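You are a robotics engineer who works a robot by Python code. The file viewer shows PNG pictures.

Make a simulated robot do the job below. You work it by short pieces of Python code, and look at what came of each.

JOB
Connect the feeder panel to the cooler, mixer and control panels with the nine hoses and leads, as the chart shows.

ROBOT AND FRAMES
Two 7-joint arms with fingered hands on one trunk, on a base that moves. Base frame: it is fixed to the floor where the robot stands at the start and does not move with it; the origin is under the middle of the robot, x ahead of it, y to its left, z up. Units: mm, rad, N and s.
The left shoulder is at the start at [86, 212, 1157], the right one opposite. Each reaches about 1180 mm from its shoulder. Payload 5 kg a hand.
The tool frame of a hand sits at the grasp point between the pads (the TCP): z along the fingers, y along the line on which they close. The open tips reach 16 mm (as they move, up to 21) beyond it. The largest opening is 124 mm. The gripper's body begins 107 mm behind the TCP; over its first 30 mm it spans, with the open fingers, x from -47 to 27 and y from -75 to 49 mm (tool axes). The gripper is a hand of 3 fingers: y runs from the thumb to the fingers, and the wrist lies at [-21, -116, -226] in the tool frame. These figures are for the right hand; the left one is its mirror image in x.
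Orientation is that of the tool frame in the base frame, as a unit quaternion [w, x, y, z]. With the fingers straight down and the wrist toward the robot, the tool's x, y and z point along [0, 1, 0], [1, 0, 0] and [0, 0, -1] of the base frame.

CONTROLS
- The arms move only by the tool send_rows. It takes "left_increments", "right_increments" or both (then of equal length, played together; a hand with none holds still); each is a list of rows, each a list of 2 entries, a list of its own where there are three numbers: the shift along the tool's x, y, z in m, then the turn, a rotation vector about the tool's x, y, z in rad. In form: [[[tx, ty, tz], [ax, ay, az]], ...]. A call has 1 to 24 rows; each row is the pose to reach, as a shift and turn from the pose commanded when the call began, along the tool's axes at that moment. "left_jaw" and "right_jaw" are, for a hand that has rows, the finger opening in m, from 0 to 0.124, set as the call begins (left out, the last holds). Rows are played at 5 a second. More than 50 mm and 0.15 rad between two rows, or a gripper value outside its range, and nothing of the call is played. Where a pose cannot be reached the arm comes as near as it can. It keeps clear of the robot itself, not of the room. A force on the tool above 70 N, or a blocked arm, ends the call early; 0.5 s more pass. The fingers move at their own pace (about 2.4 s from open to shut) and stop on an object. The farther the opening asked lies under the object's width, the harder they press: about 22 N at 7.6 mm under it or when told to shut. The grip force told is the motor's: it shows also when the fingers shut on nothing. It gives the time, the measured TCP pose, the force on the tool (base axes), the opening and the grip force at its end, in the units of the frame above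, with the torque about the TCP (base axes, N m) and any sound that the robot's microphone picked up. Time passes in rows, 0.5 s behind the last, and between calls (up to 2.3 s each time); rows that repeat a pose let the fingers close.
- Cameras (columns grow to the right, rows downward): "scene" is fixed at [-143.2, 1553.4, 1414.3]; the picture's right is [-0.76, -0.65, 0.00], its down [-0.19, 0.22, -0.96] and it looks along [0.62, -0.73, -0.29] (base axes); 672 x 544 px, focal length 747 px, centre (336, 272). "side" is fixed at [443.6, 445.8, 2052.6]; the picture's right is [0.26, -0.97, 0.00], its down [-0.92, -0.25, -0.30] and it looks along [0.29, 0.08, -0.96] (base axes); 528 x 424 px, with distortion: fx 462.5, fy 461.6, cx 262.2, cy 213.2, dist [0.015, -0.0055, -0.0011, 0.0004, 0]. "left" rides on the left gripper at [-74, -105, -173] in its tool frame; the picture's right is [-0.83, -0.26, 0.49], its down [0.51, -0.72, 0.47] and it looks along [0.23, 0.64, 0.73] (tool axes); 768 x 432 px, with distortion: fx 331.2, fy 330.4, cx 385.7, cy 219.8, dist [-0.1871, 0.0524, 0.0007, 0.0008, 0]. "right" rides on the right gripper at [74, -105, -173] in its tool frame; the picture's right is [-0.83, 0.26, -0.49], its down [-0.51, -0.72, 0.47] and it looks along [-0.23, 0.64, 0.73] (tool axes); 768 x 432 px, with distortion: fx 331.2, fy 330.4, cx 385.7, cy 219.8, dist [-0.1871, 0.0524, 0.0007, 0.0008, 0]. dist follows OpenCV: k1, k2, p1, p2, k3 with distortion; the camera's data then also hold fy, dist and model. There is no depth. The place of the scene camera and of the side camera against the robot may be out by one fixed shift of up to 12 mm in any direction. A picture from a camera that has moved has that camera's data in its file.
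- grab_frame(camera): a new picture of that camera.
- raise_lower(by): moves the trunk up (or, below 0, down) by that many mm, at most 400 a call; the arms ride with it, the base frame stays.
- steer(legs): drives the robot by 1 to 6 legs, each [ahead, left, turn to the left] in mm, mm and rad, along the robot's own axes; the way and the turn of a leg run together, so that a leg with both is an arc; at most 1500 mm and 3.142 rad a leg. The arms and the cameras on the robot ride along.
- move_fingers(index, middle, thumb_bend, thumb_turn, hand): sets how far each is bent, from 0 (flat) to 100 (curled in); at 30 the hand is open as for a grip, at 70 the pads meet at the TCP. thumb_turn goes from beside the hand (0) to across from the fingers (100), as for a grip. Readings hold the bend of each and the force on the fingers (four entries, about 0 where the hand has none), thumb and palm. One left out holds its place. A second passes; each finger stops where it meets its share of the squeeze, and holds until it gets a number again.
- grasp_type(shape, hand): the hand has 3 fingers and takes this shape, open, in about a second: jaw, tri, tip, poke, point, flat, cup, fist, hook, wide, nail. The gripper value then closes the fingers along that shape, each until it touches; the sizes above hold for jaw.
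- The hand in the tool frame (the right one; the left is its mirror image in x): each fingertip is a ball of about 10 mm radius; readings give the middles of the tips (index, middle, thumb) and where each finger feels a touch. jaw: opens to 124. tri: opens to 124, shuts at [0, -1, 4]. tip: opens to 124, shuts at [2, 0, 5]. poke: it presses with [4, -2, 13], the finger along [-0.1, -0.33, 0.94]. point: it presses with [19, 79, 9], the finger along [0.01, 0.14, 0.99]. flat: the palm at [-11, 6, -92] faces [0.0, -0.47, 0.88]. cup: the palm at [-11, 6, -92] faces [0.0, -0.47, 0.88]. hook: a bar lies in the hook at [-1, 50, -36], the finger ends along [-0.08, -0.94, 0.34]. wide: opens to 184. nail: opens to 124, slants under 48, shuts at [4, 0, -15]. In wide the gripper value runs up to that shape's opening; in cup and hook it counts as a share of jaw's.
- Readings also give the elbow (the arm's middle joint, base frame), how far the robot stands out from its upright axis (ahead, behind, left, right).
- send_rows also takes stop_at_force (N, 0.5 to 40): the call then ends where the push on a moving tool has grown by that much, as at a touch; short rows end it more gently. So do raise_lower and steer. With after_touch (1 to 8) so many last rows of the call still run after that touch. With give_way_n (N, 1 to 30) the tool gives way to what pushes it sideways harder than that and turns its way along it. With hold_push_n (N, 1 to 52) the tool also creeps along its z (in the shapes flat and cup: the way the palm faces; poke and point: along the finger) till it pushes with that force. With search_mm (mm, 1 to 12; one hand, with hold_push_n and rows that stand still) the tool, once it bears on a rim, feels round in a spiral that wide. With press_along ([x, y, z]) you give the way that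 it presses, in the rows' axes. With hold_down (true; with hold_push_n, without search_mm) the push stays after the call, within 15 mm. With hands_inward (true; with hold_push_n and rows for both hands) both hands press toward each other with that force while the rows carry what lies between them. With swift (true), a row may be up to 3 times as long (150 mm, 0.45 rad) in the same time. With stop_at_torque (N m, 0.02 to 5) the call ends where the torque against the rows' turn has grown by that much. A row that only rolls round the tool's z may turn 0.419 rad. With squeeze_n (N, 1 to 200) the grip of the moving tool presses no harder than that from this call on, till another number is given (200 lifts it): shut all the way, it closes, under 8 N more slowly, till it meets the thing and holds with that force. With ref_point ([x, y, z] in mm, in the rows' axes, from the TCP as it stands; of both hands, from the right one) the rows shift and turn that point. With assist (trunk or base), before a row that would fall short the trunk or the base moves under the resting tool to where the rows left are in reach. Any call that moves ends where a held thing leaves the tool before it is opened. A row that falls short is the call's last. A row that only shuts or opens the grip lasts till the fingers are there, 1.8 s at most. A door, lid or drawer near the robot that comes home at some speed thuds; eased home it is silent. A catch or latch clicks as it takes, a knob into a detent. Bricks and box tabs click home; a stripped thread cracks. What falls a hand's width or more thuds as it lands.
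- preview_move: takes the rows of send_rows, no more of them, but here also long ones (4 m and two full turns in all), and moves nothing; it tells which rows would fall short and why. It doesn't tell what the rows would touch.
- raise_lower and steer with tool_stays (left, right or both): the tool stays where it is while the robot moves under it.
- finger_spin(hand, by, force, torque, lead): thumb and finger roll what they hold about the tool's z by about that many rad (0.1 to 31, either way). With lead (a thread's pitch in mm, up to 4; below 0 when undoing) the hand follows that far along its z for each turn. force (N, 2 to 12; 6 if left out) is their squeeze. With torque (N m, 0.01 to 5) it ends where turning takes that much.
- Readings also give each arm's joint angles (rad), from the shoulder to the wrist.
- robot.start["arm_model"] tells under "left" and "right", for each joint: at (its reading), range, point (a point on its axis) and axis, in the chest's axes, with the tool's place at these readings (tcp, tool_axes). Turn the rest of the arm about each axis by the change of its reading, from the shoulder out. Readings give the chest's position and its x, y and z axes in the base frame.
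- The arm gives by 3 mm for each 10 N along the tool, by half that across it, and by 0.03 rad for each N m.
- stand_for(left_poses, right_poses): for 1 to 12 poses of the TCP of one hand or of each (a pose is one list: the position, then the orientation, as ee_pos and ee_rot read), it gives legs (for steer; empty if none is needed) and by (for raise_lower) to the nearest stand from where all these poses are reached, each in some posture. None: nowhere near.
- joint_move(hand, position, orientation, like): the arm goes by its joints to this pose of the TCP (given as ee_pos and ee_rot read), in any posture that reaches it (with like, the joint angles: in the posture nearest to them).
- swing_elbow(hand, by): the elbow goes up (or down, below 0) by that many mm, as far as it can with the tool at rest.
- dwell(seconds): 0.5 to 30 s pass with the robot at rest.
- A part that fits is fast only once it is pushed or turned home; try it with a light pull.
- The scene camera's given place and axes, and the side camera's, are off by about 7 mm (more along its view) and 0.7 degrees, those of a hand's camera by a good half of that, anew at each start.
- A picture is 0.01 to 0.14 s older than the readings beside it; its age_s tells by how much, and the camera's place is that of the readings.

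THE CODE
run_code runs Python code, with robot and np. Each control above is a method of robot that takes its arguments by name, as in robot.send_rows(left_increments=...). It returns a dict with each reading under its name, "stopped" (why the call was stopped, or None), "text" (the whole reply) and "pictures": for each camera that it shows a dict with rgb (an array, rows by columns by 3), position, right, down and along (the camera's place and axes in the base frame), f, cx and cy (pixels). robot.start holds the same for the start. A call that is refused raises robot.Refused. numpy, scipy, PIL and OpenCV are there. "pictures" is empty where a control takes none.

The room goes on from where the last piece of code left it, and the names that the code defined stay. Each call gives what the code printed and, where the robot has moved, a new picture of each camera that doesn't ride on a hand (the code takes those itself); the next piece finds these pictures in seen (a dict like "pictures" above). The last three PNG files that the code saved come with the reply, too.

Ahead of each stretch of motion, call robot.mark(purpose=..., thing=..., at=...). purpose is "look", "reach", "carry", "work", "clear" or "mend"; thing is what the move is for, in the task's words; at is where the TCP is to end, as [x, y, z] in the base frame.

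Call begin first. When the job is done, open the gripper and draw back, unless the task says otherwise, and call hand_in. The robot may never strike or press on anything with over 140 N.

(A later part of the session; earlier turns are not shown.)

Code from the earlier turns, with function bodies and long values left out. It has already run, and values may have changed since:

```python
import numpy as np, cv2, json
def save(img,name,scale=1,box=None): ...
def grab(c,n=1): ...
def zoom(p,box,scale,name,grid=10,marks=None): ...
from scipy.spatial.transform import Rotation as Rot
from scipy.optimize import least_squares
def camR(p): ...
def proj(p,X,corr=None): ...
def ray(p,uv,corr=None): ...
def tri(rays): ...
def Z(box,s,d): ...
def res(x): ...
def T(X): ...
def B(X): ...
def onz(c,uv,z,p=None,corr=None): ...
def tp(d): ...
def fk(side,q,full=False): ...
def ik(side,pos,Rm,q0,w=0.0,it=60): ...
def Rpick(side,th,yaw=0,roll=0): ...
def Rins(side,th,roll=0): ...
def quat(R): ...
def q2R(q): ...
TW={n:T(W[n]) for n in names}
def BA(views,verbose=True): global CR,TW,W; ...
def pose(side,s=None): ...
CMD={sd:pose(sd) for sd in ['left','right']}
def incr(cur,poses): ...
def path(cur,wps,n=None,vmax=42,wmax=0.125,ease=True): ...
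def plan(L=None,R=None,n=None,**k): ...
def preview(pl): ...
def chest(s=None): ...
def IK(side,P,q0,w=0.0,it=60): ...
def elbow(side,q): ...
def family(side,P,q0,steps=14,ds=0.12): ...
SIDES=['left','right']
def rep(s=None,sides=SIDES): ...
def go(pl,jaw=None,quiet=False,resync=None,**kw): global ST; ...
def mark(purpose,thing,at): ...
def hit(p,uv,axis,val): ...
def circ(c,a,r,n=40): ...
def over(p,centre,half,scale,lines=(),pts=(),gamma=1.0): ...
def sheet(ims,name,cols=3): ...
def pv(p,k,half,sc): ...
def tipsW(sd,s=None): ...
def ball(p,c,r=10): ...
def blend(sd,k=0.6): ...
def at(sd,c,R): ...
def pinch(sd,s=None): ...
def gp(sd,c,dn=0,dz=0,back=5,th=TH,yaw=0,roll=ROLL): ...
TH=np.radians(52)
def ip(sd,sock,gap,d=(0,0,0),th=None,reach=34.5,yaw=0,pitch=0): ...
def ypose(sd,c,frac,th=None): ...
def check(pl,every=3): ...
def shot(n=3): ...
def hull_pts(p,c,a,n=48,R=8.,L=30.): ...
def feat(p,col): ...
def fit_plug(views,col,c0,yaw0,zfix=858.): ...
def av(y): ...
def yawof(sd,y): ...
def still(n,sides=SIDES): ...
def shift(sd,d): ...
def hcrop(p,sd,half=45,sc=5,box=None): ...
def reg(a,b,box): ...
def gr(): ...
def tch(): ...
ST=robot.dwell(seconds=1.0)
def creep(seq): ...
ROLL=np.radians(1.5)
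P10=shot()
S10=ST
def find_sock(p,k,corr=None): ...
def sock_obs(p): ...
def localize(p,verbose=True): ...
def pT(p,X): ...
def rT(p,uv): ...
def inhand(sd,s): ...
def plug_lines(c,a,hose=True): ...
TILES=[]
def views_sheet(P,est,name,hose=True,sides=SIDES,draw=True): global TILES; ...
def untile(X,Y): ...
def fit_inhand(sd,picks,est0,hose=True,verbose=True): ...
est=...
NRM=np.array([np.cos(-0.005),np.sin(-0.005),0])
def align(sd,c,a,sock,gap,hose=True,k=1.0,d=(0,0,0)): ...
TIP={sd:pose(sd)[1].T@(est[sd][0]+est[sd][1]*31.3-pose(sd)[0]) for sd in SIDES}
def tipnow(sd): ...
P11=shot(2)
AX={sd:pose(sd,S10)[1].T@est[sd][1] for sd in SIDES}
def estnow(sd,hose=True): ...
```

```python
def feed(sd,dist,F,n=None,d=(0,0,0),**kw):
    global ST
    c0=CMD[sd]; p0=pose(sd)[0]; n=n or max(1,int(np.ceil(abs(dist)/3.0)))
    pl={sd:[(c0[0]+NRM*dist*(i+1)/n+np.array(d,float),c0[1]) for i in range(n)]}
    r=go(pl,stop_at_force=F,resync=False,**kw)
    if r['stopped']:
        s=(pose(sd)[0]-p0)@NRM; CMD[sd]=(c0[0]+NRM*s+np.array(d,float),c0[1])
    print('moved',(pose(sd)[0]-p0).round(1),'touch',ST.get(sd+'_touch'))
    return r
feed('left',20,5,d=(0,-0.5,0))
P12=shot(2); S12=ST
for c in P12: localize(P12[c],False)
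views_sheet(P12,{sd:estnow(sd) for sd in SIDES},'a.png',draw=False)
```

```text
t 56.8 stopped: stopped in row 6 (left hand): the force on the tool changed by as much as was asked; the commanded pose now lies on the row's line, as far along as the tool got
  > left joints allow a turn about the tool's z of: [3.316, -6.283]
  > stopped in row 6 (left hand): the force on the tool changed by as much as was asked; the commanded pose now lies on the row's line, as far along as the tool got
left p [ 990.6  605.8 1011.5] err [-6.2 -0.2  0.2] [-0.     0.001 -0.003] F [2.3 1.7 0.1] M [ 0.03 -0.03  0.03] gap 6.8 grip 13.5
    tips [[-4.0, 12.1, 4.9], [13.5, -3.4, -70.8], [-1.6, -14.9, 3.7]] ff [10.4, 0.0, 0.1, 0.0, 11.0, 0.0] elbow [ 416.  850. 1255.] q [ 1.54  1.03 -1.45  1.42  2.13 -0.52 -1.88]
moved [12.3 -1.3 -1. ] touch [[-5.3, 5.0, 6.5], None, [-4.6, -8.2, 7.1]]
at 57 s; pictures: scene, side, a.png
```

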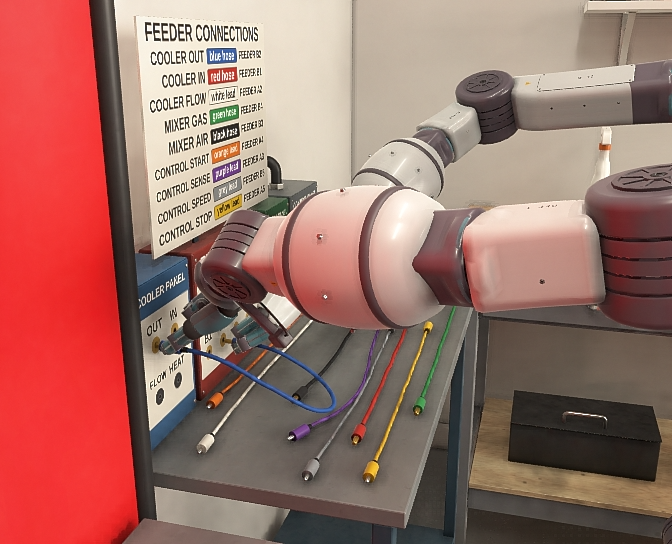

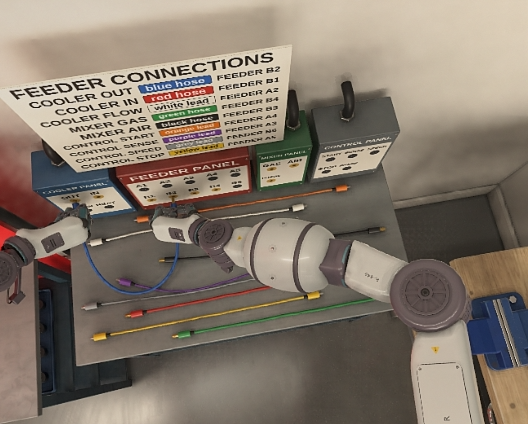

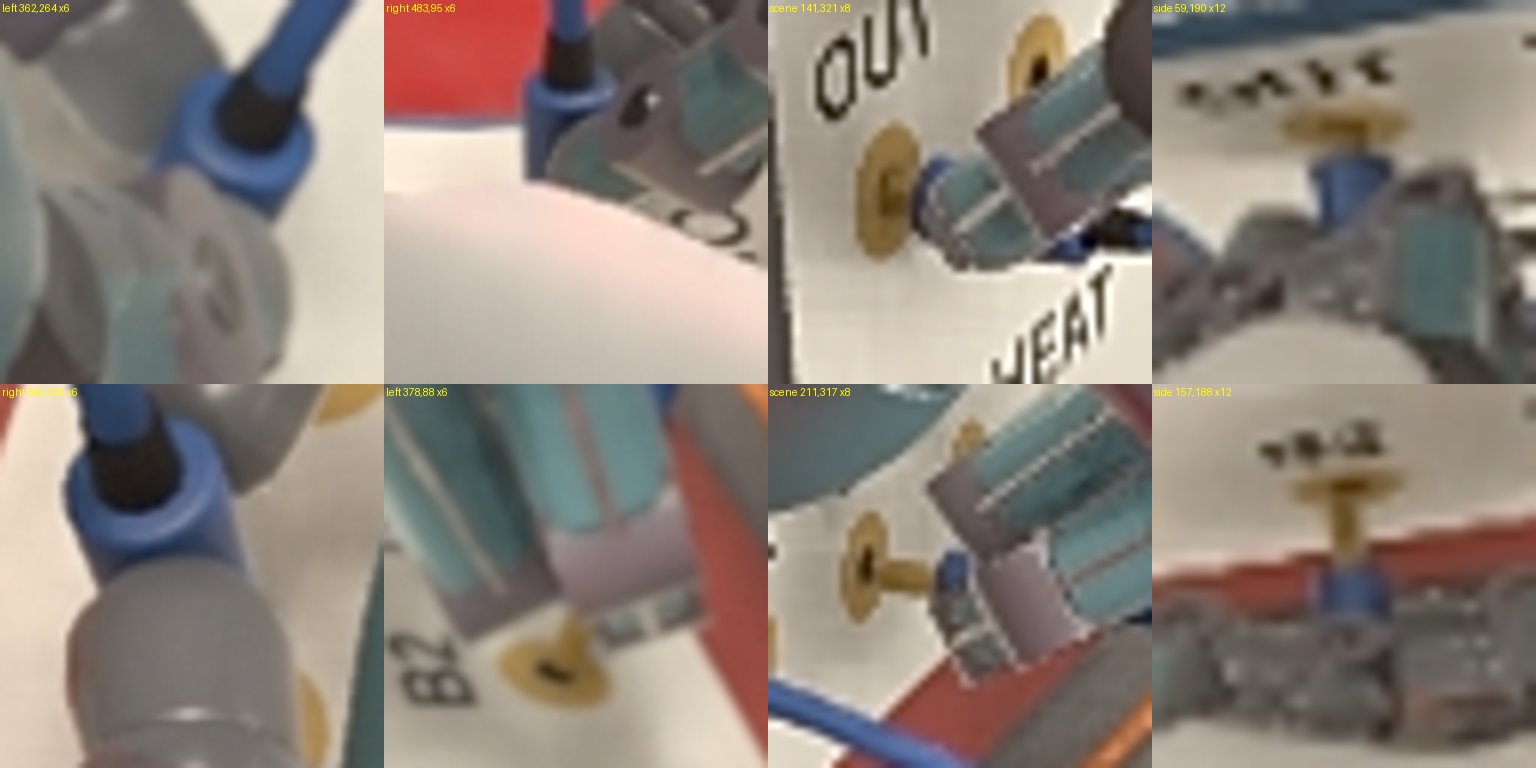

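```python
go({'left':[shift('left',[0,0,1.5])]*2},jaw=0,squeeze_n=30); tch()
feed('left',12,15,n=5)
P13=shot(2); S13=ST
for c in P13: localize(P13[c],False)
views_sheet(P13,{sd:estnow(sd) for sd in SIDES},'a.png',draw=False)
```

```text
t 58.0 stopped: None
  > left joints allow a turn about the tool's z of: [3.316, -2.094]
left p [ 988.2  603.5 1014.3] err [-0.9 -2.6  1.5] [-0.001  0.003 -0.006] F [-2.1 -1.9  2.3] M [ 0.03 -0.01  0.03] gap 5.5 grip 0.0
    tips [[-7.6, 3.3, 2.9], [13.5, -3.4, -70.8], [2.3, -4.4, -0.8]] ff [0.0, 0.1, 0.1, 0.1, 0.1, 0.0] elbow [ 414.  850. 1256.] q [ 1.55  1.03 -1.45  1.42  2.12 -0.52 -1.87]
touch None [[5.1, 6.2, -12.7], None, [5.3, -8.9, -13.7]]
t 59.0 stopped: stopped in row 2 (left hand): the held thing left the tool; the commanded pose is now the measured one
  > left joints allow a turn about the tool's z of: [3.316, -2.094]
  > stopped in row 2 (left hand): the held thing left the tool; the commanded pose is now the measured one
left p [ 991.   604.3 1015.8] err [-10.1  -1.7   3. ] [ 0.002  0.002 -0.002] F [-0.9  1.2  2.2] M [-0.01  0.    0.04] gap 0.3 grip 9.4
    tips [[-4.0, 7.1, 4.0], [12.1, -3.7, -62.6], [2.1, -5.6, 1.7]] ff [0.0, 0.0, 0.0, 0.0, 0.1, 0.1] elbow [ 415.  845. 1255.] q [ 1.55  1.03 -1.44  1.42  2.12 -0.52 -1.87]
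moved [2.8 0.8 1.5] touch None
at 59 s; pictures: scene, side, a.png
```

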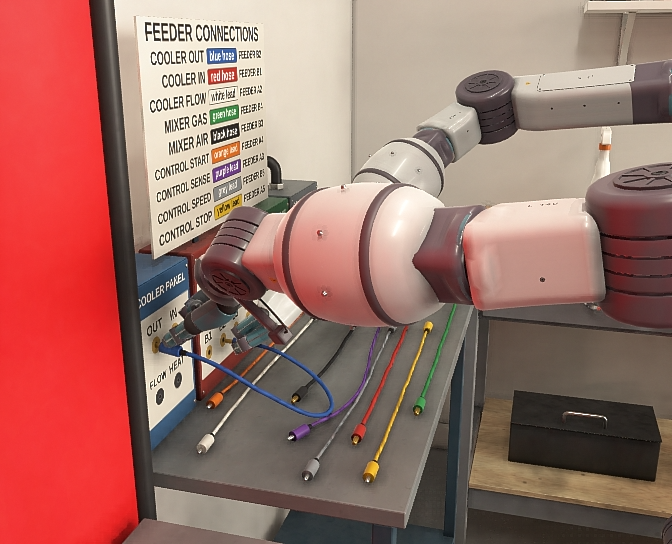

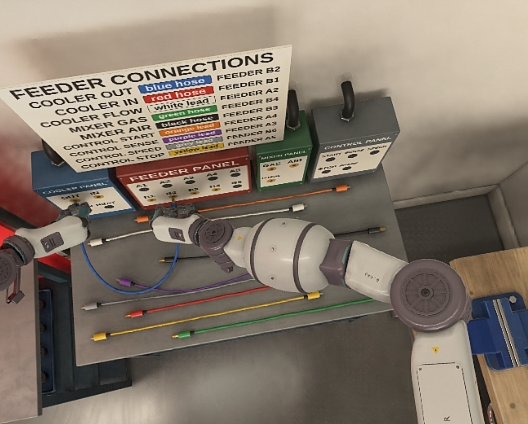

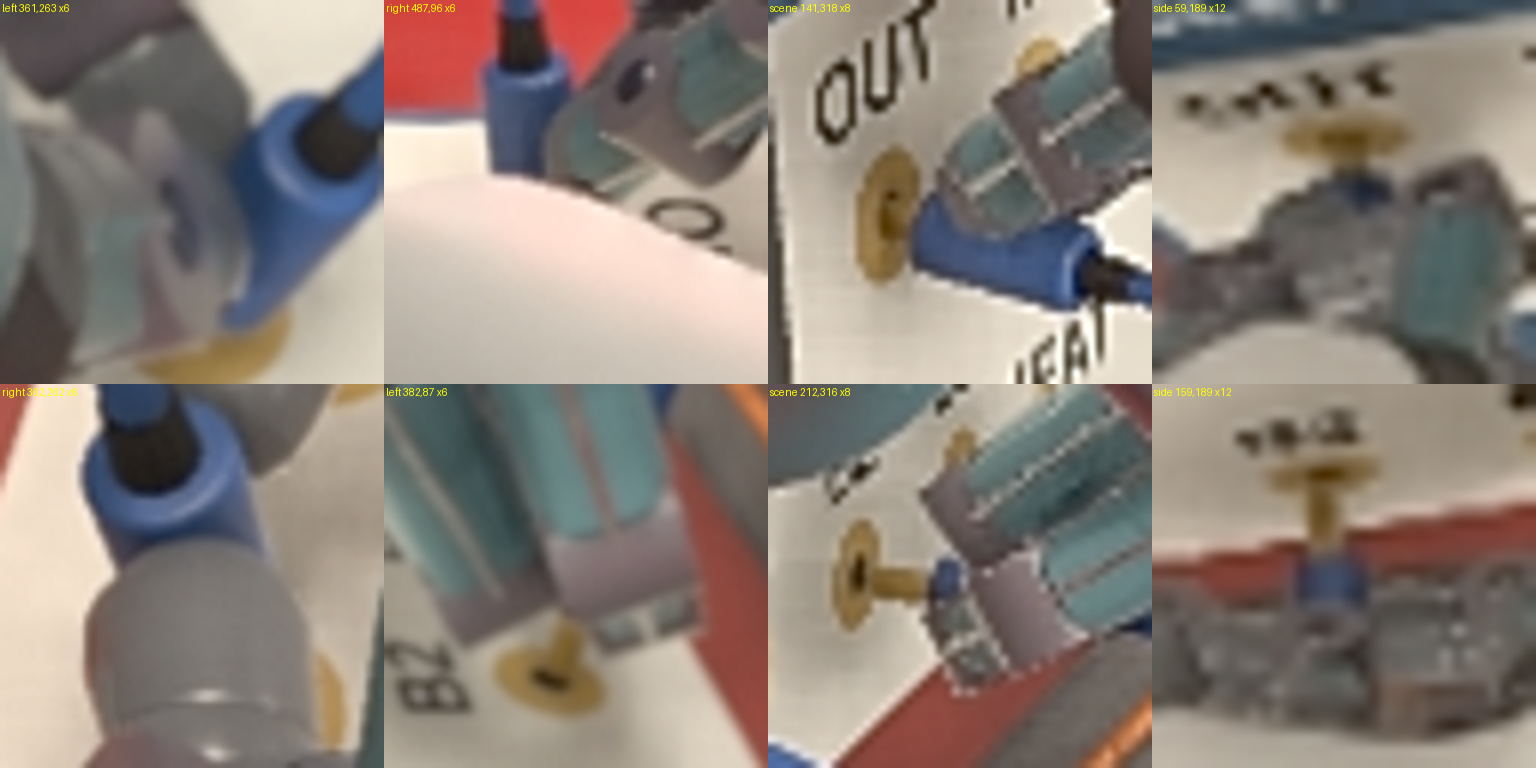

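```python
CMD['left']=pose('left')
eR=fit_inhand('right',[('rear',165,478),('sr',150,420),('tip',560,668),('tip',872,580),('front',936,590),('tip',1322,487),('front',1331,553)],estnow('right'))
eL=fit_inhand('left',[('rear',312,153),('sr',345,128),('rear',528,72),('sr',521,20),('rear',1075,268),('front',928,232),('sr',1125,285),('front',1352,172)],(TW['OUT']-[24,0,3],np.array([1,0,0.15])))
print(TW['B2'],TW['OUT'])
views_sheet(P13,{'left':eL,'right':eR},'a.png')
```

```text
right c [983.9 387.5 921.1] yaw,pitch [ 0.1 -0.1] tip [1015.2  387.6  921. ] res [ 0.3  0.2 -0.1 -0.2 -0.7  1.6 -1.6  0.2  0.9 -0.6  0.9  0.4  1.   1.8]
left c [997.6 609.4 998.3] yaw,pitch [-3.9  5.9] tip [1028.6  607.3 1001.5] res [ 1.3  1.2  2.  -2.2 -0.1  0.   1.3 -0.8 -0.4  0.2 -1.5 -0.8 -0.2 -1.3  0.9  0.2]
[1017.736  387.18   921.859] [1018.871  608.846 1001.829]
at 59 s; pictures: a.png
```

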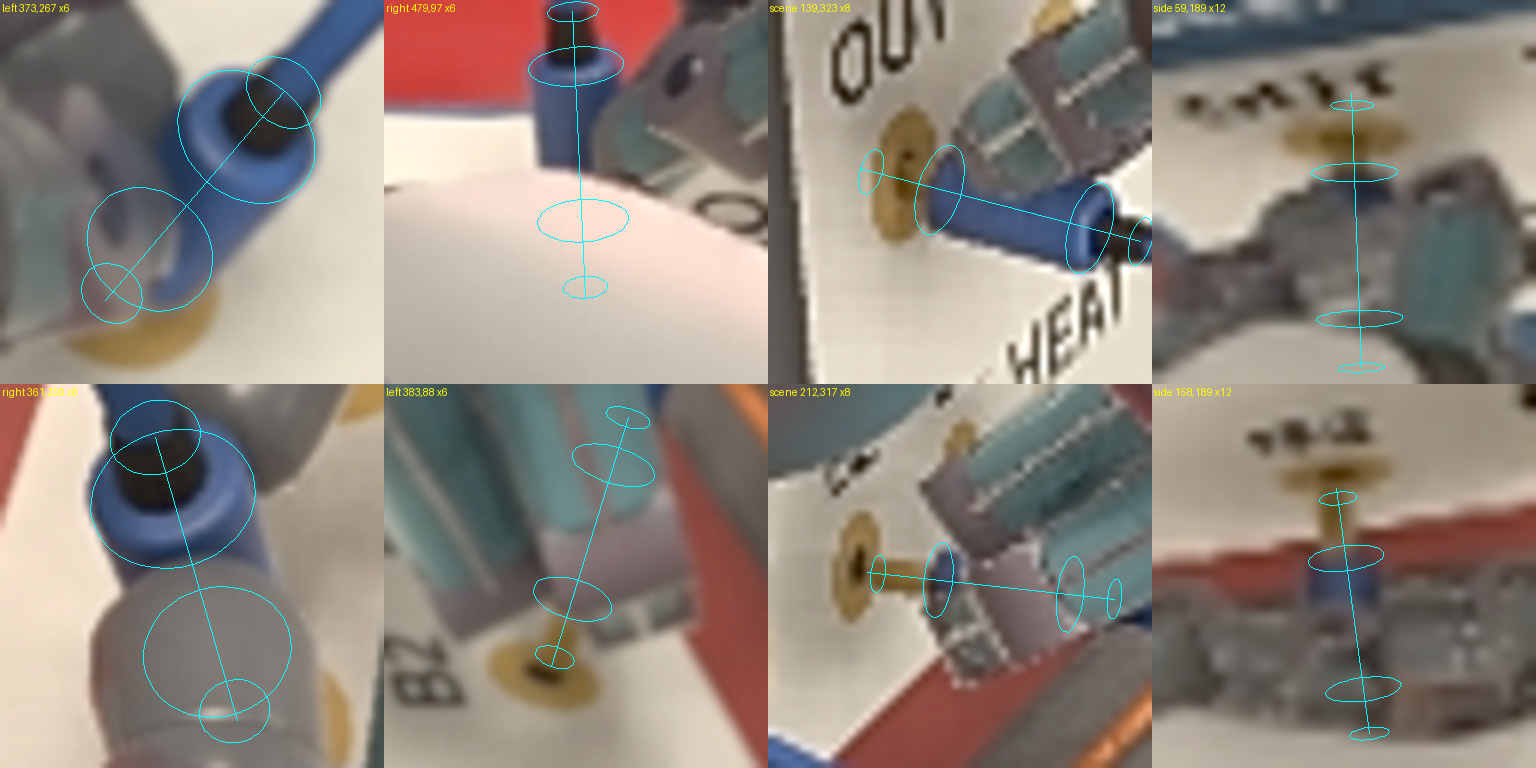

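```python
mark('work','blue hose',TW['B2']-[20,0,0])
TIP['right']=pose('right')[1].T@(eR[0]+eR[1]*31.3-pose('right')[0]); AX['right']=pose('right')[1].T@eR[1]
feed('right',22,7,d=(0,-0.4,0.7),squeeze_n=14)
P14=shot(2); S14=ST
for c in P14: localize(P14[c],False)
views_sheet(P14,{'left':eL,'right':(TW['B2']-[15,0,0],NRM)},'a.png')
```

```text
t 61.2 stopped: stopped in row 8 (right hand): the force on the tool changed by as much as was asked; the commanded pose now lies on the row's line, as far along as the tool got
  > right joints allow a turn about the tool's z of: [3.665, -0.349]
  > stopped in row 8 (right hand): the force on the tool changed by as much as was asked; the commanded pose now lies on the row's line, as far along as the tool got
right p [1006.3  389.3  920.6] err [-8.1  0.6  0.4] [-0.003 -0.001  0.001] F [-1.3 -1.5 -0.4] M [ 0.01  0.02 -0.02] gap 7.2 grip 13.8
    tips [[6.3, 11.2, -14.4], [-13.5, -3.5, -71.5], [3.0, -17.0, -17.2]] ff [12.5, 0.0, 0.0, 0.0, 14.1, 0.0] elbow [ 627.  -54. 1287.] q [ 1.79  0.25 -2.05  1.31  0.28 -0.25  0.42]
moved [14.6  1.   3. ] touch [[3.9, 4.5, -10.8], None, [0.7, -9.3, -10.7]]
at 61 s; pictures: scene, side, a.png
```

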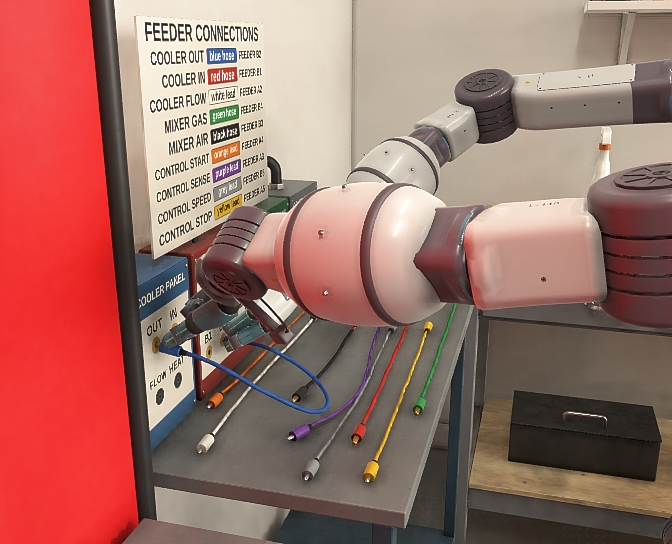

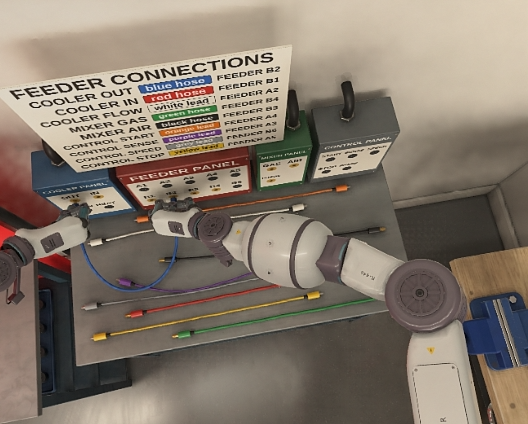

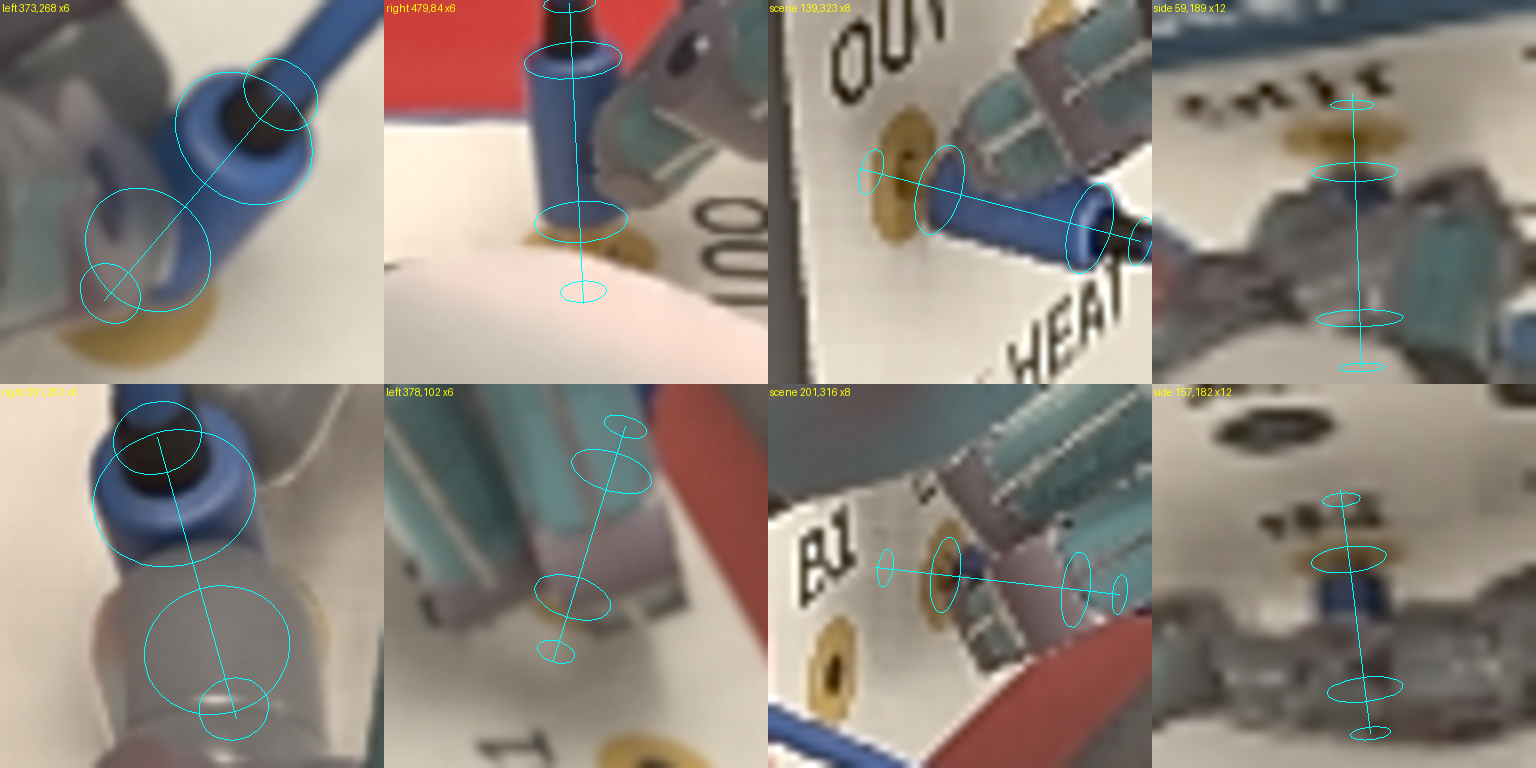

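```python
feed('right',12,16,n=5)
P15=shot(2); S15=ST
for c in P15: localize(P15[c],False)
views_sheet(P15,{'left':eL,'right':(TW['B2']-[15,0,0],NRM)},'a.png',sides=['right'])
```

```text
t 62.8 stopped: None
  > right joints allow a turn about the tool's z of: [3.665, -0.349]
  > heard: snap
right p [1013.6  389.4  918.8] err [-5.4  0.7 -1.4] [-0.003 -0.004  0.004] F [-9.7 -3.2  1. ] M [-0.01 -0.04 -0.03] gap 8.4 grip 14.5
    tips [[5.8, 12.0, -15.3], [-13.5, -3.5, -71.5], [3.8, -18.3, -16.9]] ff [13.7, 0.0, 0.1, 0.0, 17.0, 0.0] elbow [ 631.  -47. 1286.] q [ 1.79  0.24 -2.06  1.28  0.29 -0.22  0.42]
moved [ 7.3  0.1 -1.8] touch [[3.0, 4.6, -10.7], None, [1.7, -9.4, -9.6]]
at 63 s; pictures: scene, side, a.png
```

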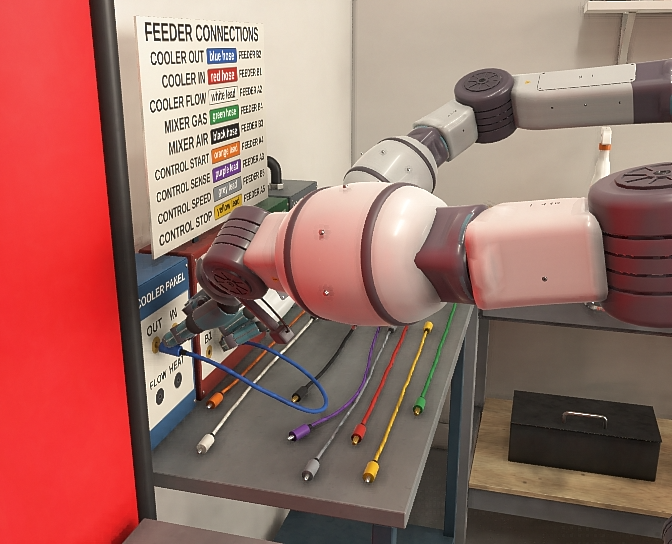

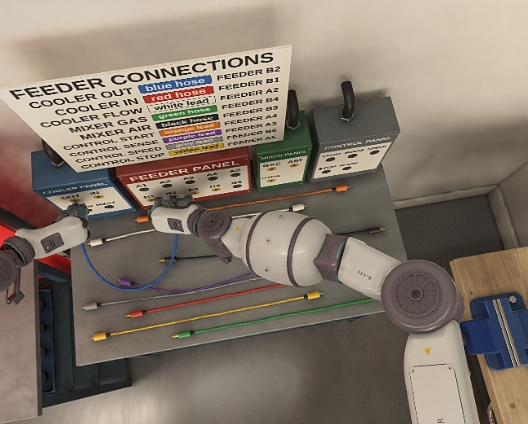

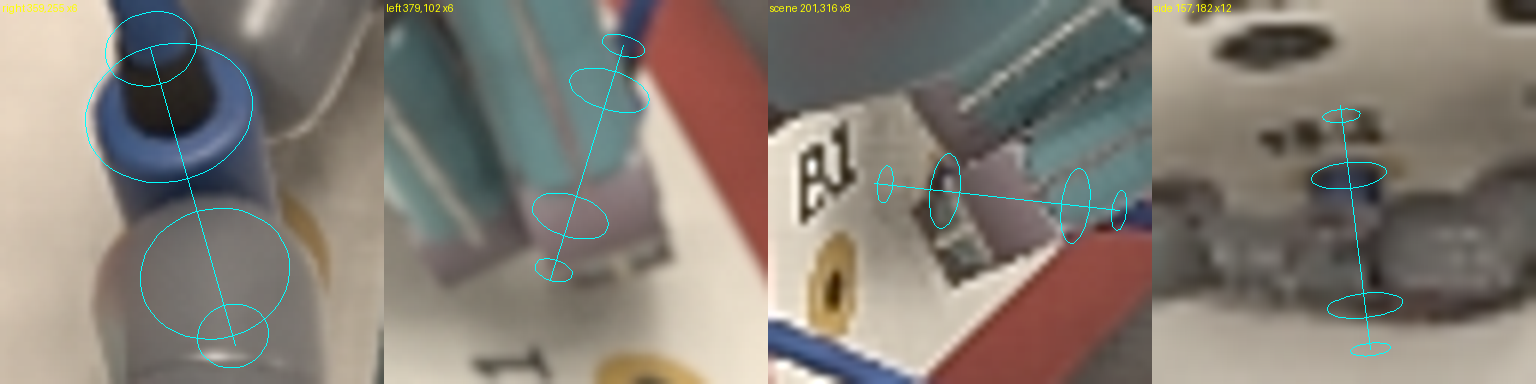

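```python
go(plan(None,[shift('right',-NRM*8)],n=2,ease=False))
print('pull',T(ST['right_wrist_force']))
mark('clear','blue hose',CMD['right'][0]+[-60,0,45])
go({'right':[shift('right',NRM*1.5)]*2},jaw=30,quiet=True)
go(plan(None,[shift('right',[-25,-3,20]),shift('right',[-60,-30,50])],vmax=25))
mark('mend','blue hose',TW['OUT']-[20,0,0])
ST=robot.grasp_type(shape='nail',hand='left'); rep(ST,['left'])
PC={'left':np.array([-4.2,-1.5,-15.0]),'right':np.array([4.2,-1.5,-15.0])}
P16=shot(2); S16=ST
for c in P16: localize(P16[c],False)
views_sheet(P16,{'left':eL,'right':(TW['B2']-[15,0,0],NRM)},'a.png')
```

```text
t 63.7 stopped: None
  > right joints allow a turn about the tool's z of: [3.665, -0.349]
right p [1012.4  390.1  920.1] err [ 1.3  1.3 -0.1] [-0.003 -0.001  0.001] F [ 2.5 -2.2  0.4] M [0.02 0.02 0.04] gap 6.9 grip 11.0
    tips [[5.3, 12.0, -13.7], [-13.5, -3.5, -71.5], [2.2, -18.1, -16.3]] ff [7.1, 0.0, 0.0, 0.1, 7.8, 0.1] elbow [ 632.  -47. 1286.] q [ 1.79  0.24 -2.05  1.29  0.29 -0.23  0.42]
pull [ 2.535 -2.15   0.4  ]
t 66.4 stopped: None
  > right joints allow a turn about the tool's z of: [4.014, -0.349]
right p [951.7 361.3 968.5] err [-0.9  2.6 -1.7] [-0.003 -0.001  0.001] F [ 0.5 -0.6  0.1] M [0.04 0.01 0.01] gap 30.4 grip 0.0
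    tips [[4.7, 24.9, -13.4], [-13.3, -4.1, -56.9], [2.7, -26.4, -15.9]] ff [0.1, 0.0, 0.0, 0.1, 0.1, 0.0] elbow [ 619. -112. 1324.] q [ 1.87  0.38 -2.04  1.57  0.3  -0.37  0.41]
t 67.3 stopped: None
left p [ 989.6  604.5 1014.5] err [-1.3  0.2 -1.3] [-0.004 -0.001 -0.002] F [-0.8 -0.2  0.4] M [-0.01 -0.02  0.04] gap 110.1 grip 0.0
    tips [[-0.3, 68.5, 2.9], [13.6, -3.6, -56.8], [-0.5, -67.4, 4.3]] ff [0.0, 0.0, 0.1, 0.0, 0.0, 0.1] elbow [ 414.  846. 1253.] q [ 1.55  1.03 -1.44  1.42  2.12 -0.52 -1.88]
at 68 s; pictures: scene, side, a.png
```

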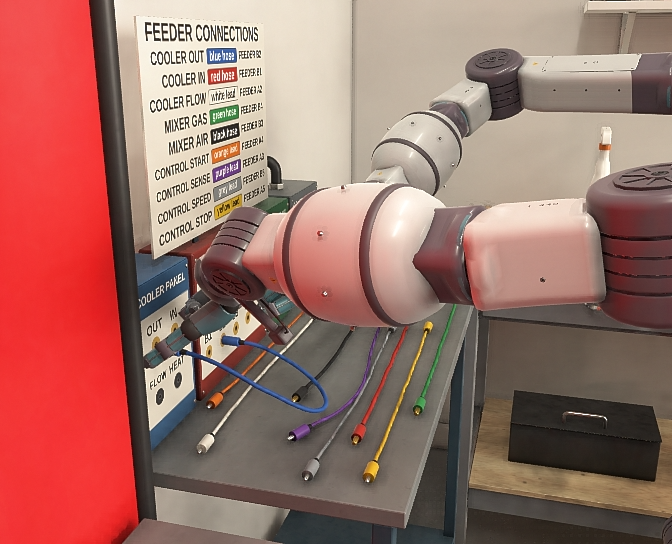

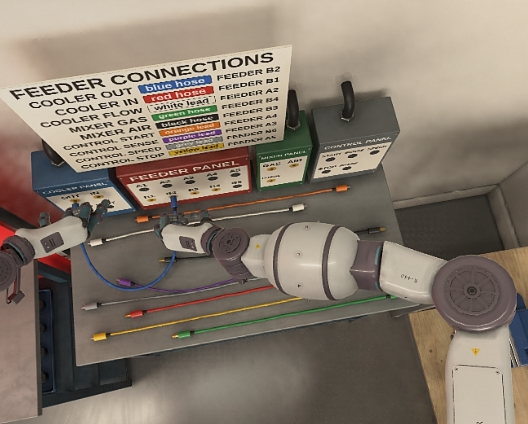

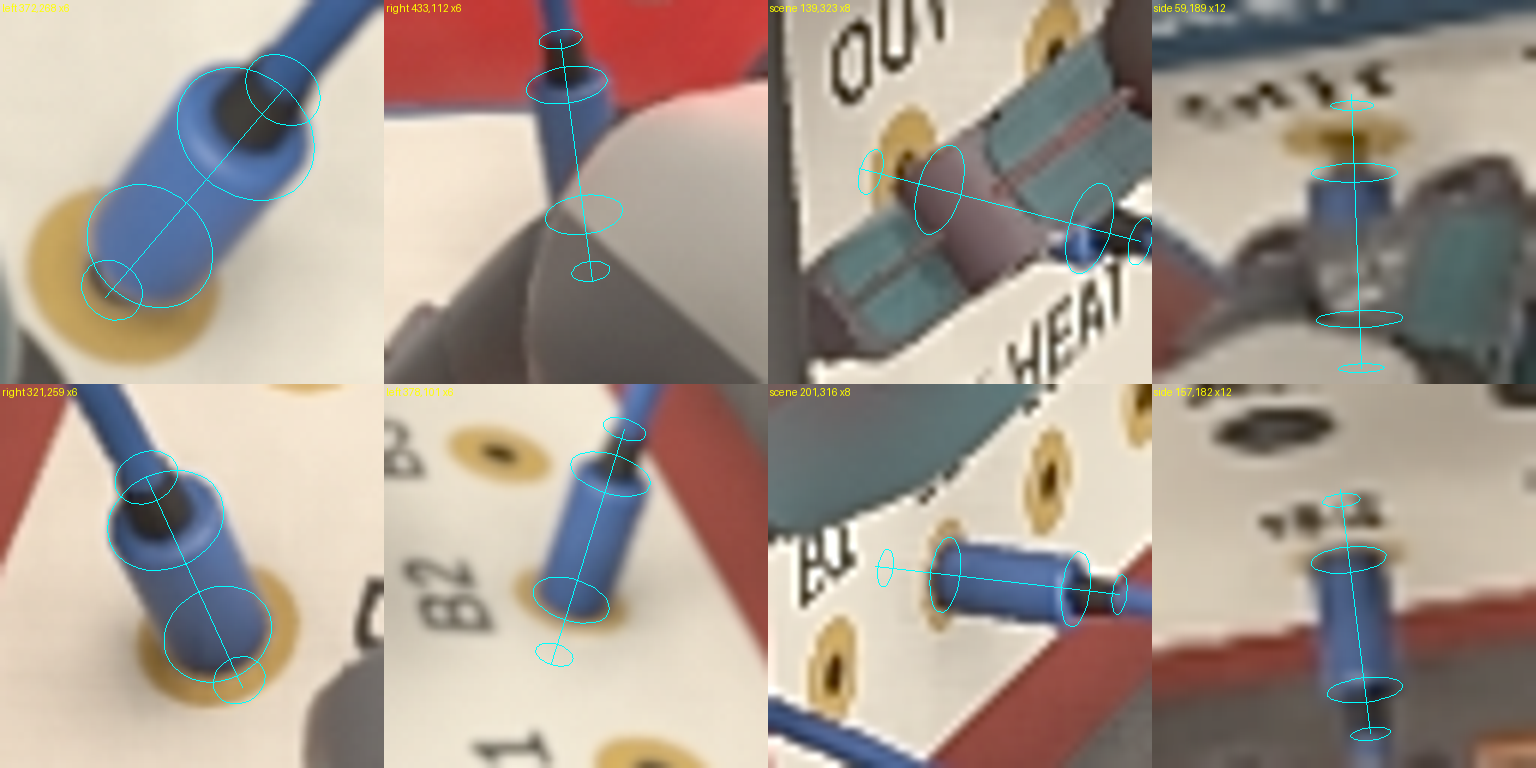

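```python
blend('left',0.5)
g=at('left',eL[0]-eL[1]*6+[0,0,2.3],Rins('left',TH,ROLL))
pre=(g[0]+[-14,0,8],g[1])
p1=plan([pre],None,n=8)['left']; p2=path(pre,[g],3)
go({'left':p1+p2},jaw=27)
go(still(4,['left']),jaw=0,squeeze_n=14); tch()
P17=shot(2); S17=ST
for c in P17: localize(P17[c],False)
views_sheet(P17,{'left':eL},'a.png',sides=['left'])
```

```text
t 70.4 stopped: None
  > left joints allow a turn about the tool's z of: [3.491, -6.283]
left p [1006.1  607.9  994.6] err [ 0.1 -0.3  0.5] [ 0.003  0.005 -0.003] F [-0.5 -0.4  1.3] M [-0.02 -0.    0.01] gap 27.4 grip 0.1
    tips [[-4.8, 23.0, -14.0], [13.6, -3.6, -56.8], [-2.9, -25.7, -16.8]] ff [0.0, 0.0, 0.0, 0.0, 0.0, 0.0] elbow [ 420.  832. 1226.] q [ 1.44  0.99 -1.33  1.35  2.2  -0.54 -2.08]
t 72.6 stopped: None
  > left joints allow a turn about the tool's z of: [3.491, -6.283]
left p [1004.8  607.4  994.3] err [-1.3 -0.8  0.2] [ 0.005  0.006 -0.003] F [ 1.5 -2.2  0.5] M [-0.    0.02 -0.03] gap 9.2 grip 14.0
    tips [[-6.7, 13.5, -13.7], [12.6, -4.5, -70.3], [-2.8, -16.7, -16.6]] ff [12.8, 0.0, 0.0, 0.0, 10.1, 0.0] elbow [ 420.  832. 1226.] q [ 1.44  0.99 -1.33  1.35  2.2  -0.54 -2.08]
touch [[-1.6, 4.8, -9.9], None, [-2.4, -7.7, -16.7]] None
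at 73 s; pictures: scene, side, a.png
```

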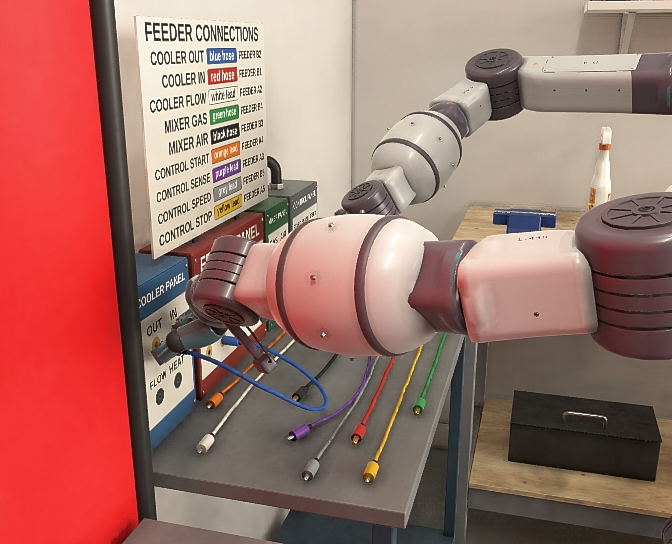

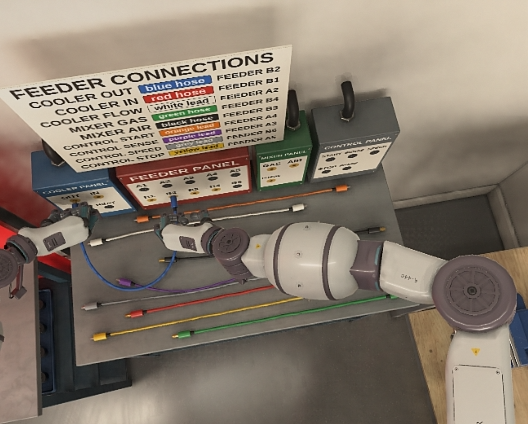

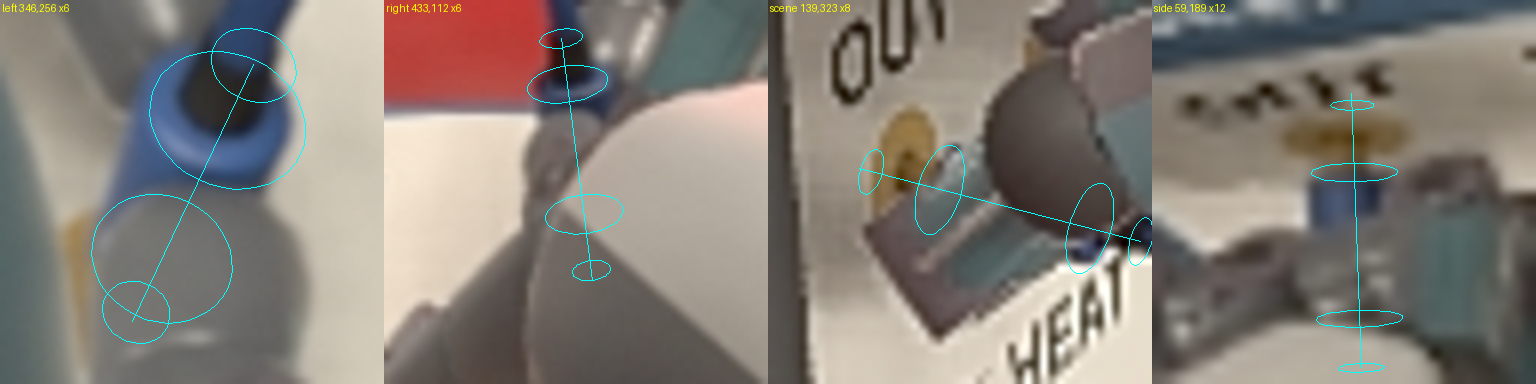

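```python
mark('work','blue hose',CMD['left'][0]+[9,0,3])
def rot_about(P,c,w):
    dR=Rot.from_rotvec(w).as_matrix(); return (c+dR@(P[0]-c),dR@P[1])
lv=rot_about(CMD['left'],TW['OUT'],np.cross(eL[1],NRM)*0.7)
rows=[lv]+[(lv[0]+NRM*s,lv[1]) for s in (3,6,9,11.5,14)]
r=go({'left':rows},stop_at_force=18); tch()
P18=shot(2); S18=ST
for c in P18: localize(P18[c],False)
views_sheet(P18,{'left':(TW['OUT']-[15,0,0],NRM)},'a.png',sides=['left'])
```

```text
t 74.2 stopped: None
  > left joints allow a turn about the tool's z of: [3.316, -6.283]
left p [1017.1  608.3  995.1] err [-2.4  0.7  0.1] [ 0.002 -0.003 -0.005] F [-8.9 -1.4  0.6] M [ 0.    0.   -0.05] gap 9.8 grip 14.1
    tips [[-6.4, 13.6, -15.2], [12.4, -3.0, -69.6], [-3.0, -17.0, -18.2]] ff [15.0, 0.0, 0.0, 0.0, 13.8, 0.0] elbow [ 439.  832. 1241.] q [ 1.51  0.96 -1.41  1.31  2.16 -0.55 -1.96]
touch [[-2.2, 6.6, -9.1], None, [-2.1, -8.9, -12.8]] None
at 74 s; pictures: scene, side, a.png
```

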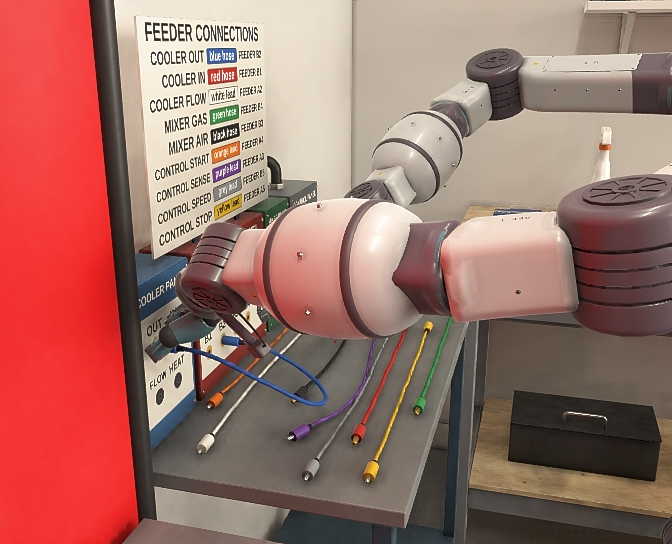

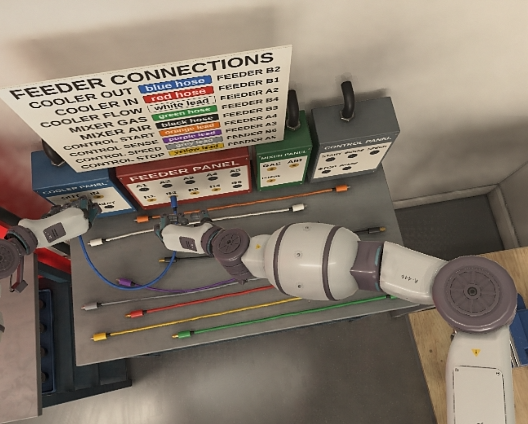

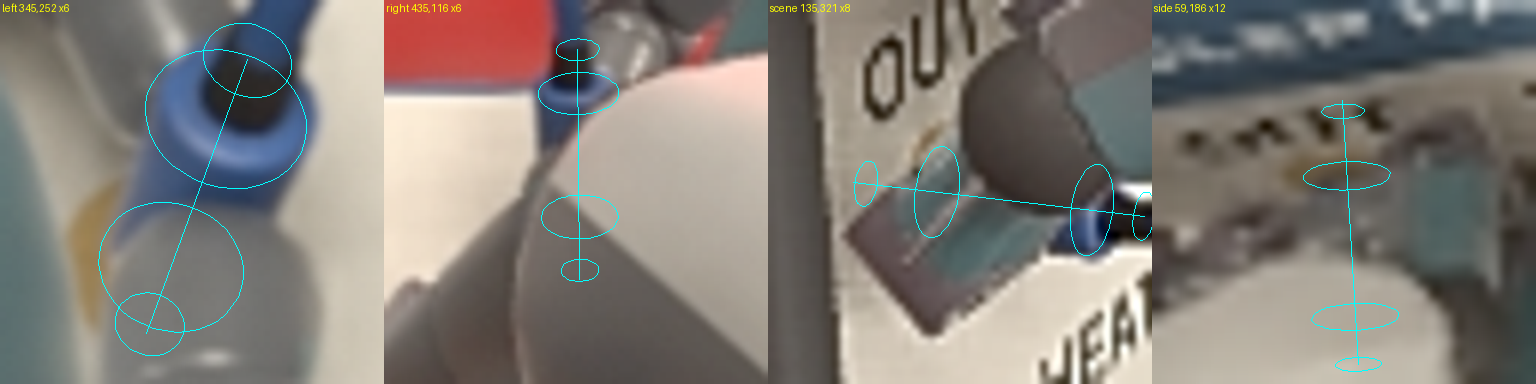

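```python
feed('left',4.5,12,n=3,d=(0,0.3,0.5))
P18=shot(2); S18=ST
for c in P18: localize(P18[c],False)
views_sheet(P18,{'left':(TW['OUT']-[15,0,0],NRM)},'a.png',sides=['left'])
```

```text
t 75.2 stopped: None
  > left joints allow a turn about the tool's z of: [3.316, -6.283]
  > heard: snap
left p [1019.3  607.2  995.1] err [-4.8 -0.7 -0.4] [ 0.002 -0.003 -0.005] F [-8.9 -3.5 -0.1] M [-0.02 -0.05 -0.05] gap 10.0 grip 13.6
    tips [[-6.4, 13.6, -15.2], [12.4, -3.0, -69.6], [-3.0, -17.0, -18.2]] ff [16.4, 0.1, 0.1, 0.0, 12.6, 0.1] elbow [ 441.  823. 1240.] q [ 1.51  0.95 -1.41  1.29  2.17 -0.56 -1.96]
moved [ 2.1 -1.1  0. ] touch [[-1.2, 5.8, -8.5], None, [-2.6, -8.5, -14.2]]
at 75 s; pictures: scene, side, a.png
```

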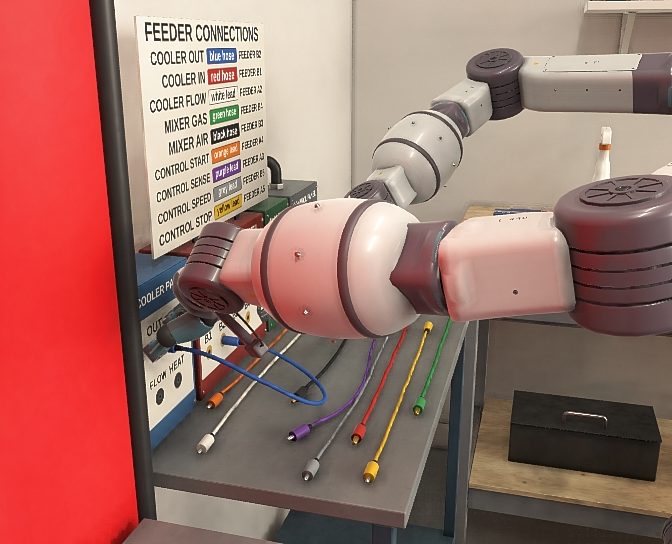

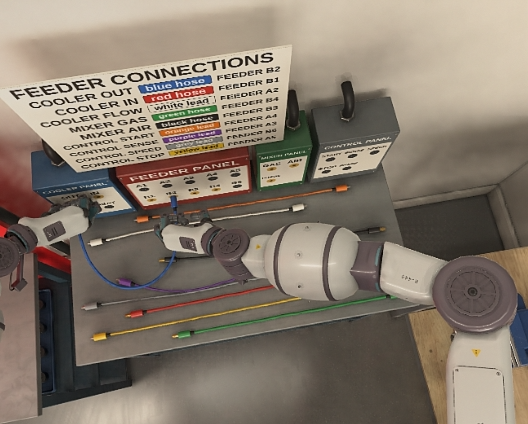

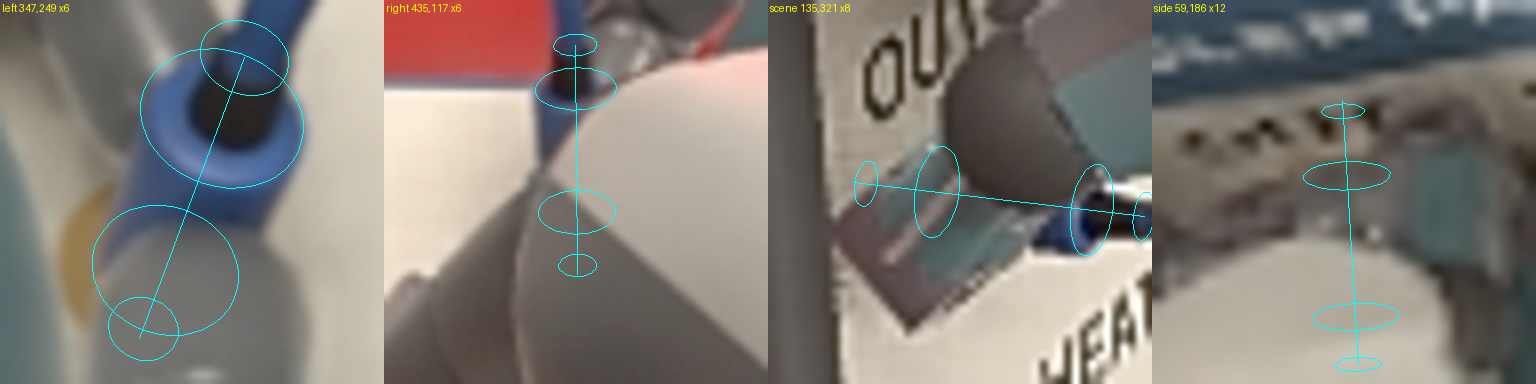

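```python
go(plan([shift('left',-NRM*8)],None,n=2,ease=False))
print('pull',T(ST['left_wrist_force']))
mark('clear','blue hose',CMD['left'][0]+[-70,0,55])
go({'left':[shift('left',NRM*1.5)]*2},jaw=30,quiet=True)
go(plan([shift('left',[-22,1,20]),shift('left',[-70,10,55])],None,vmax=25))
P19=shot(3); S19=ST
for c in P19: localize(P19[c],False)
zoom(P19['side'],(40,150,420,370),4,'a.png'); zoom(P19['scene'],(130,250,480,500),4,'b.png'); save(P19['left']['rgb'],'c.png',1.5)
```

```text
t 75.9 stopped: None
  > left joints allow a turn about the tool's z of: [3.316, -6.283]
left p [1017.6  607.6  994.5] err [ 1.6 -0.3 -1. ] [ 0.001 -0.005 -0.003] F [ 2.9 -2.1  1.1] M [-0.01  0.02 -0.01] gap 8.6 grip 14.6
    tips [[-5.3, 13.5, -13.8], [12.4, -3.0, -69.6], [-3.2, -17.1, -17.2]] ff [11.7, 0.0, 0.0, 0.1, 9.6, 0.1] elbow [ 438.  831. 1235.] q [ 1.51  0.96 -1.4   1.31  2.16 -0.55 -1.96]
pull [ 2.891 -2.093  1.1  ]
t 78.6 stopped: None
  > left joints allow a turn about the tool's z of: [3.316, -1.92]
left p [ 947.4  617.7 1050.8] err [-0.1 -0.1  0.3] [0.001 0.002 0.   ] F [-0.8  0.7  0.4] M [-0.01  0.03  0.03] gap 31.5 grip 0.1
    tips [[-3.8, 25.5, -15.0], [12.7, -4.0, -57.3], [-2.3, -25.5, -16.4]] ff [0.0, 0.1, 0.0, 0.0, 0.0, 0.1] elbow [ 375.  876. 1278.] q [ 1.59  1.14 -1.46  1.57  2.06 -0.52 -1.78]
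at 79 s; pictures: scene, side, a.png, b.png, c.png
```

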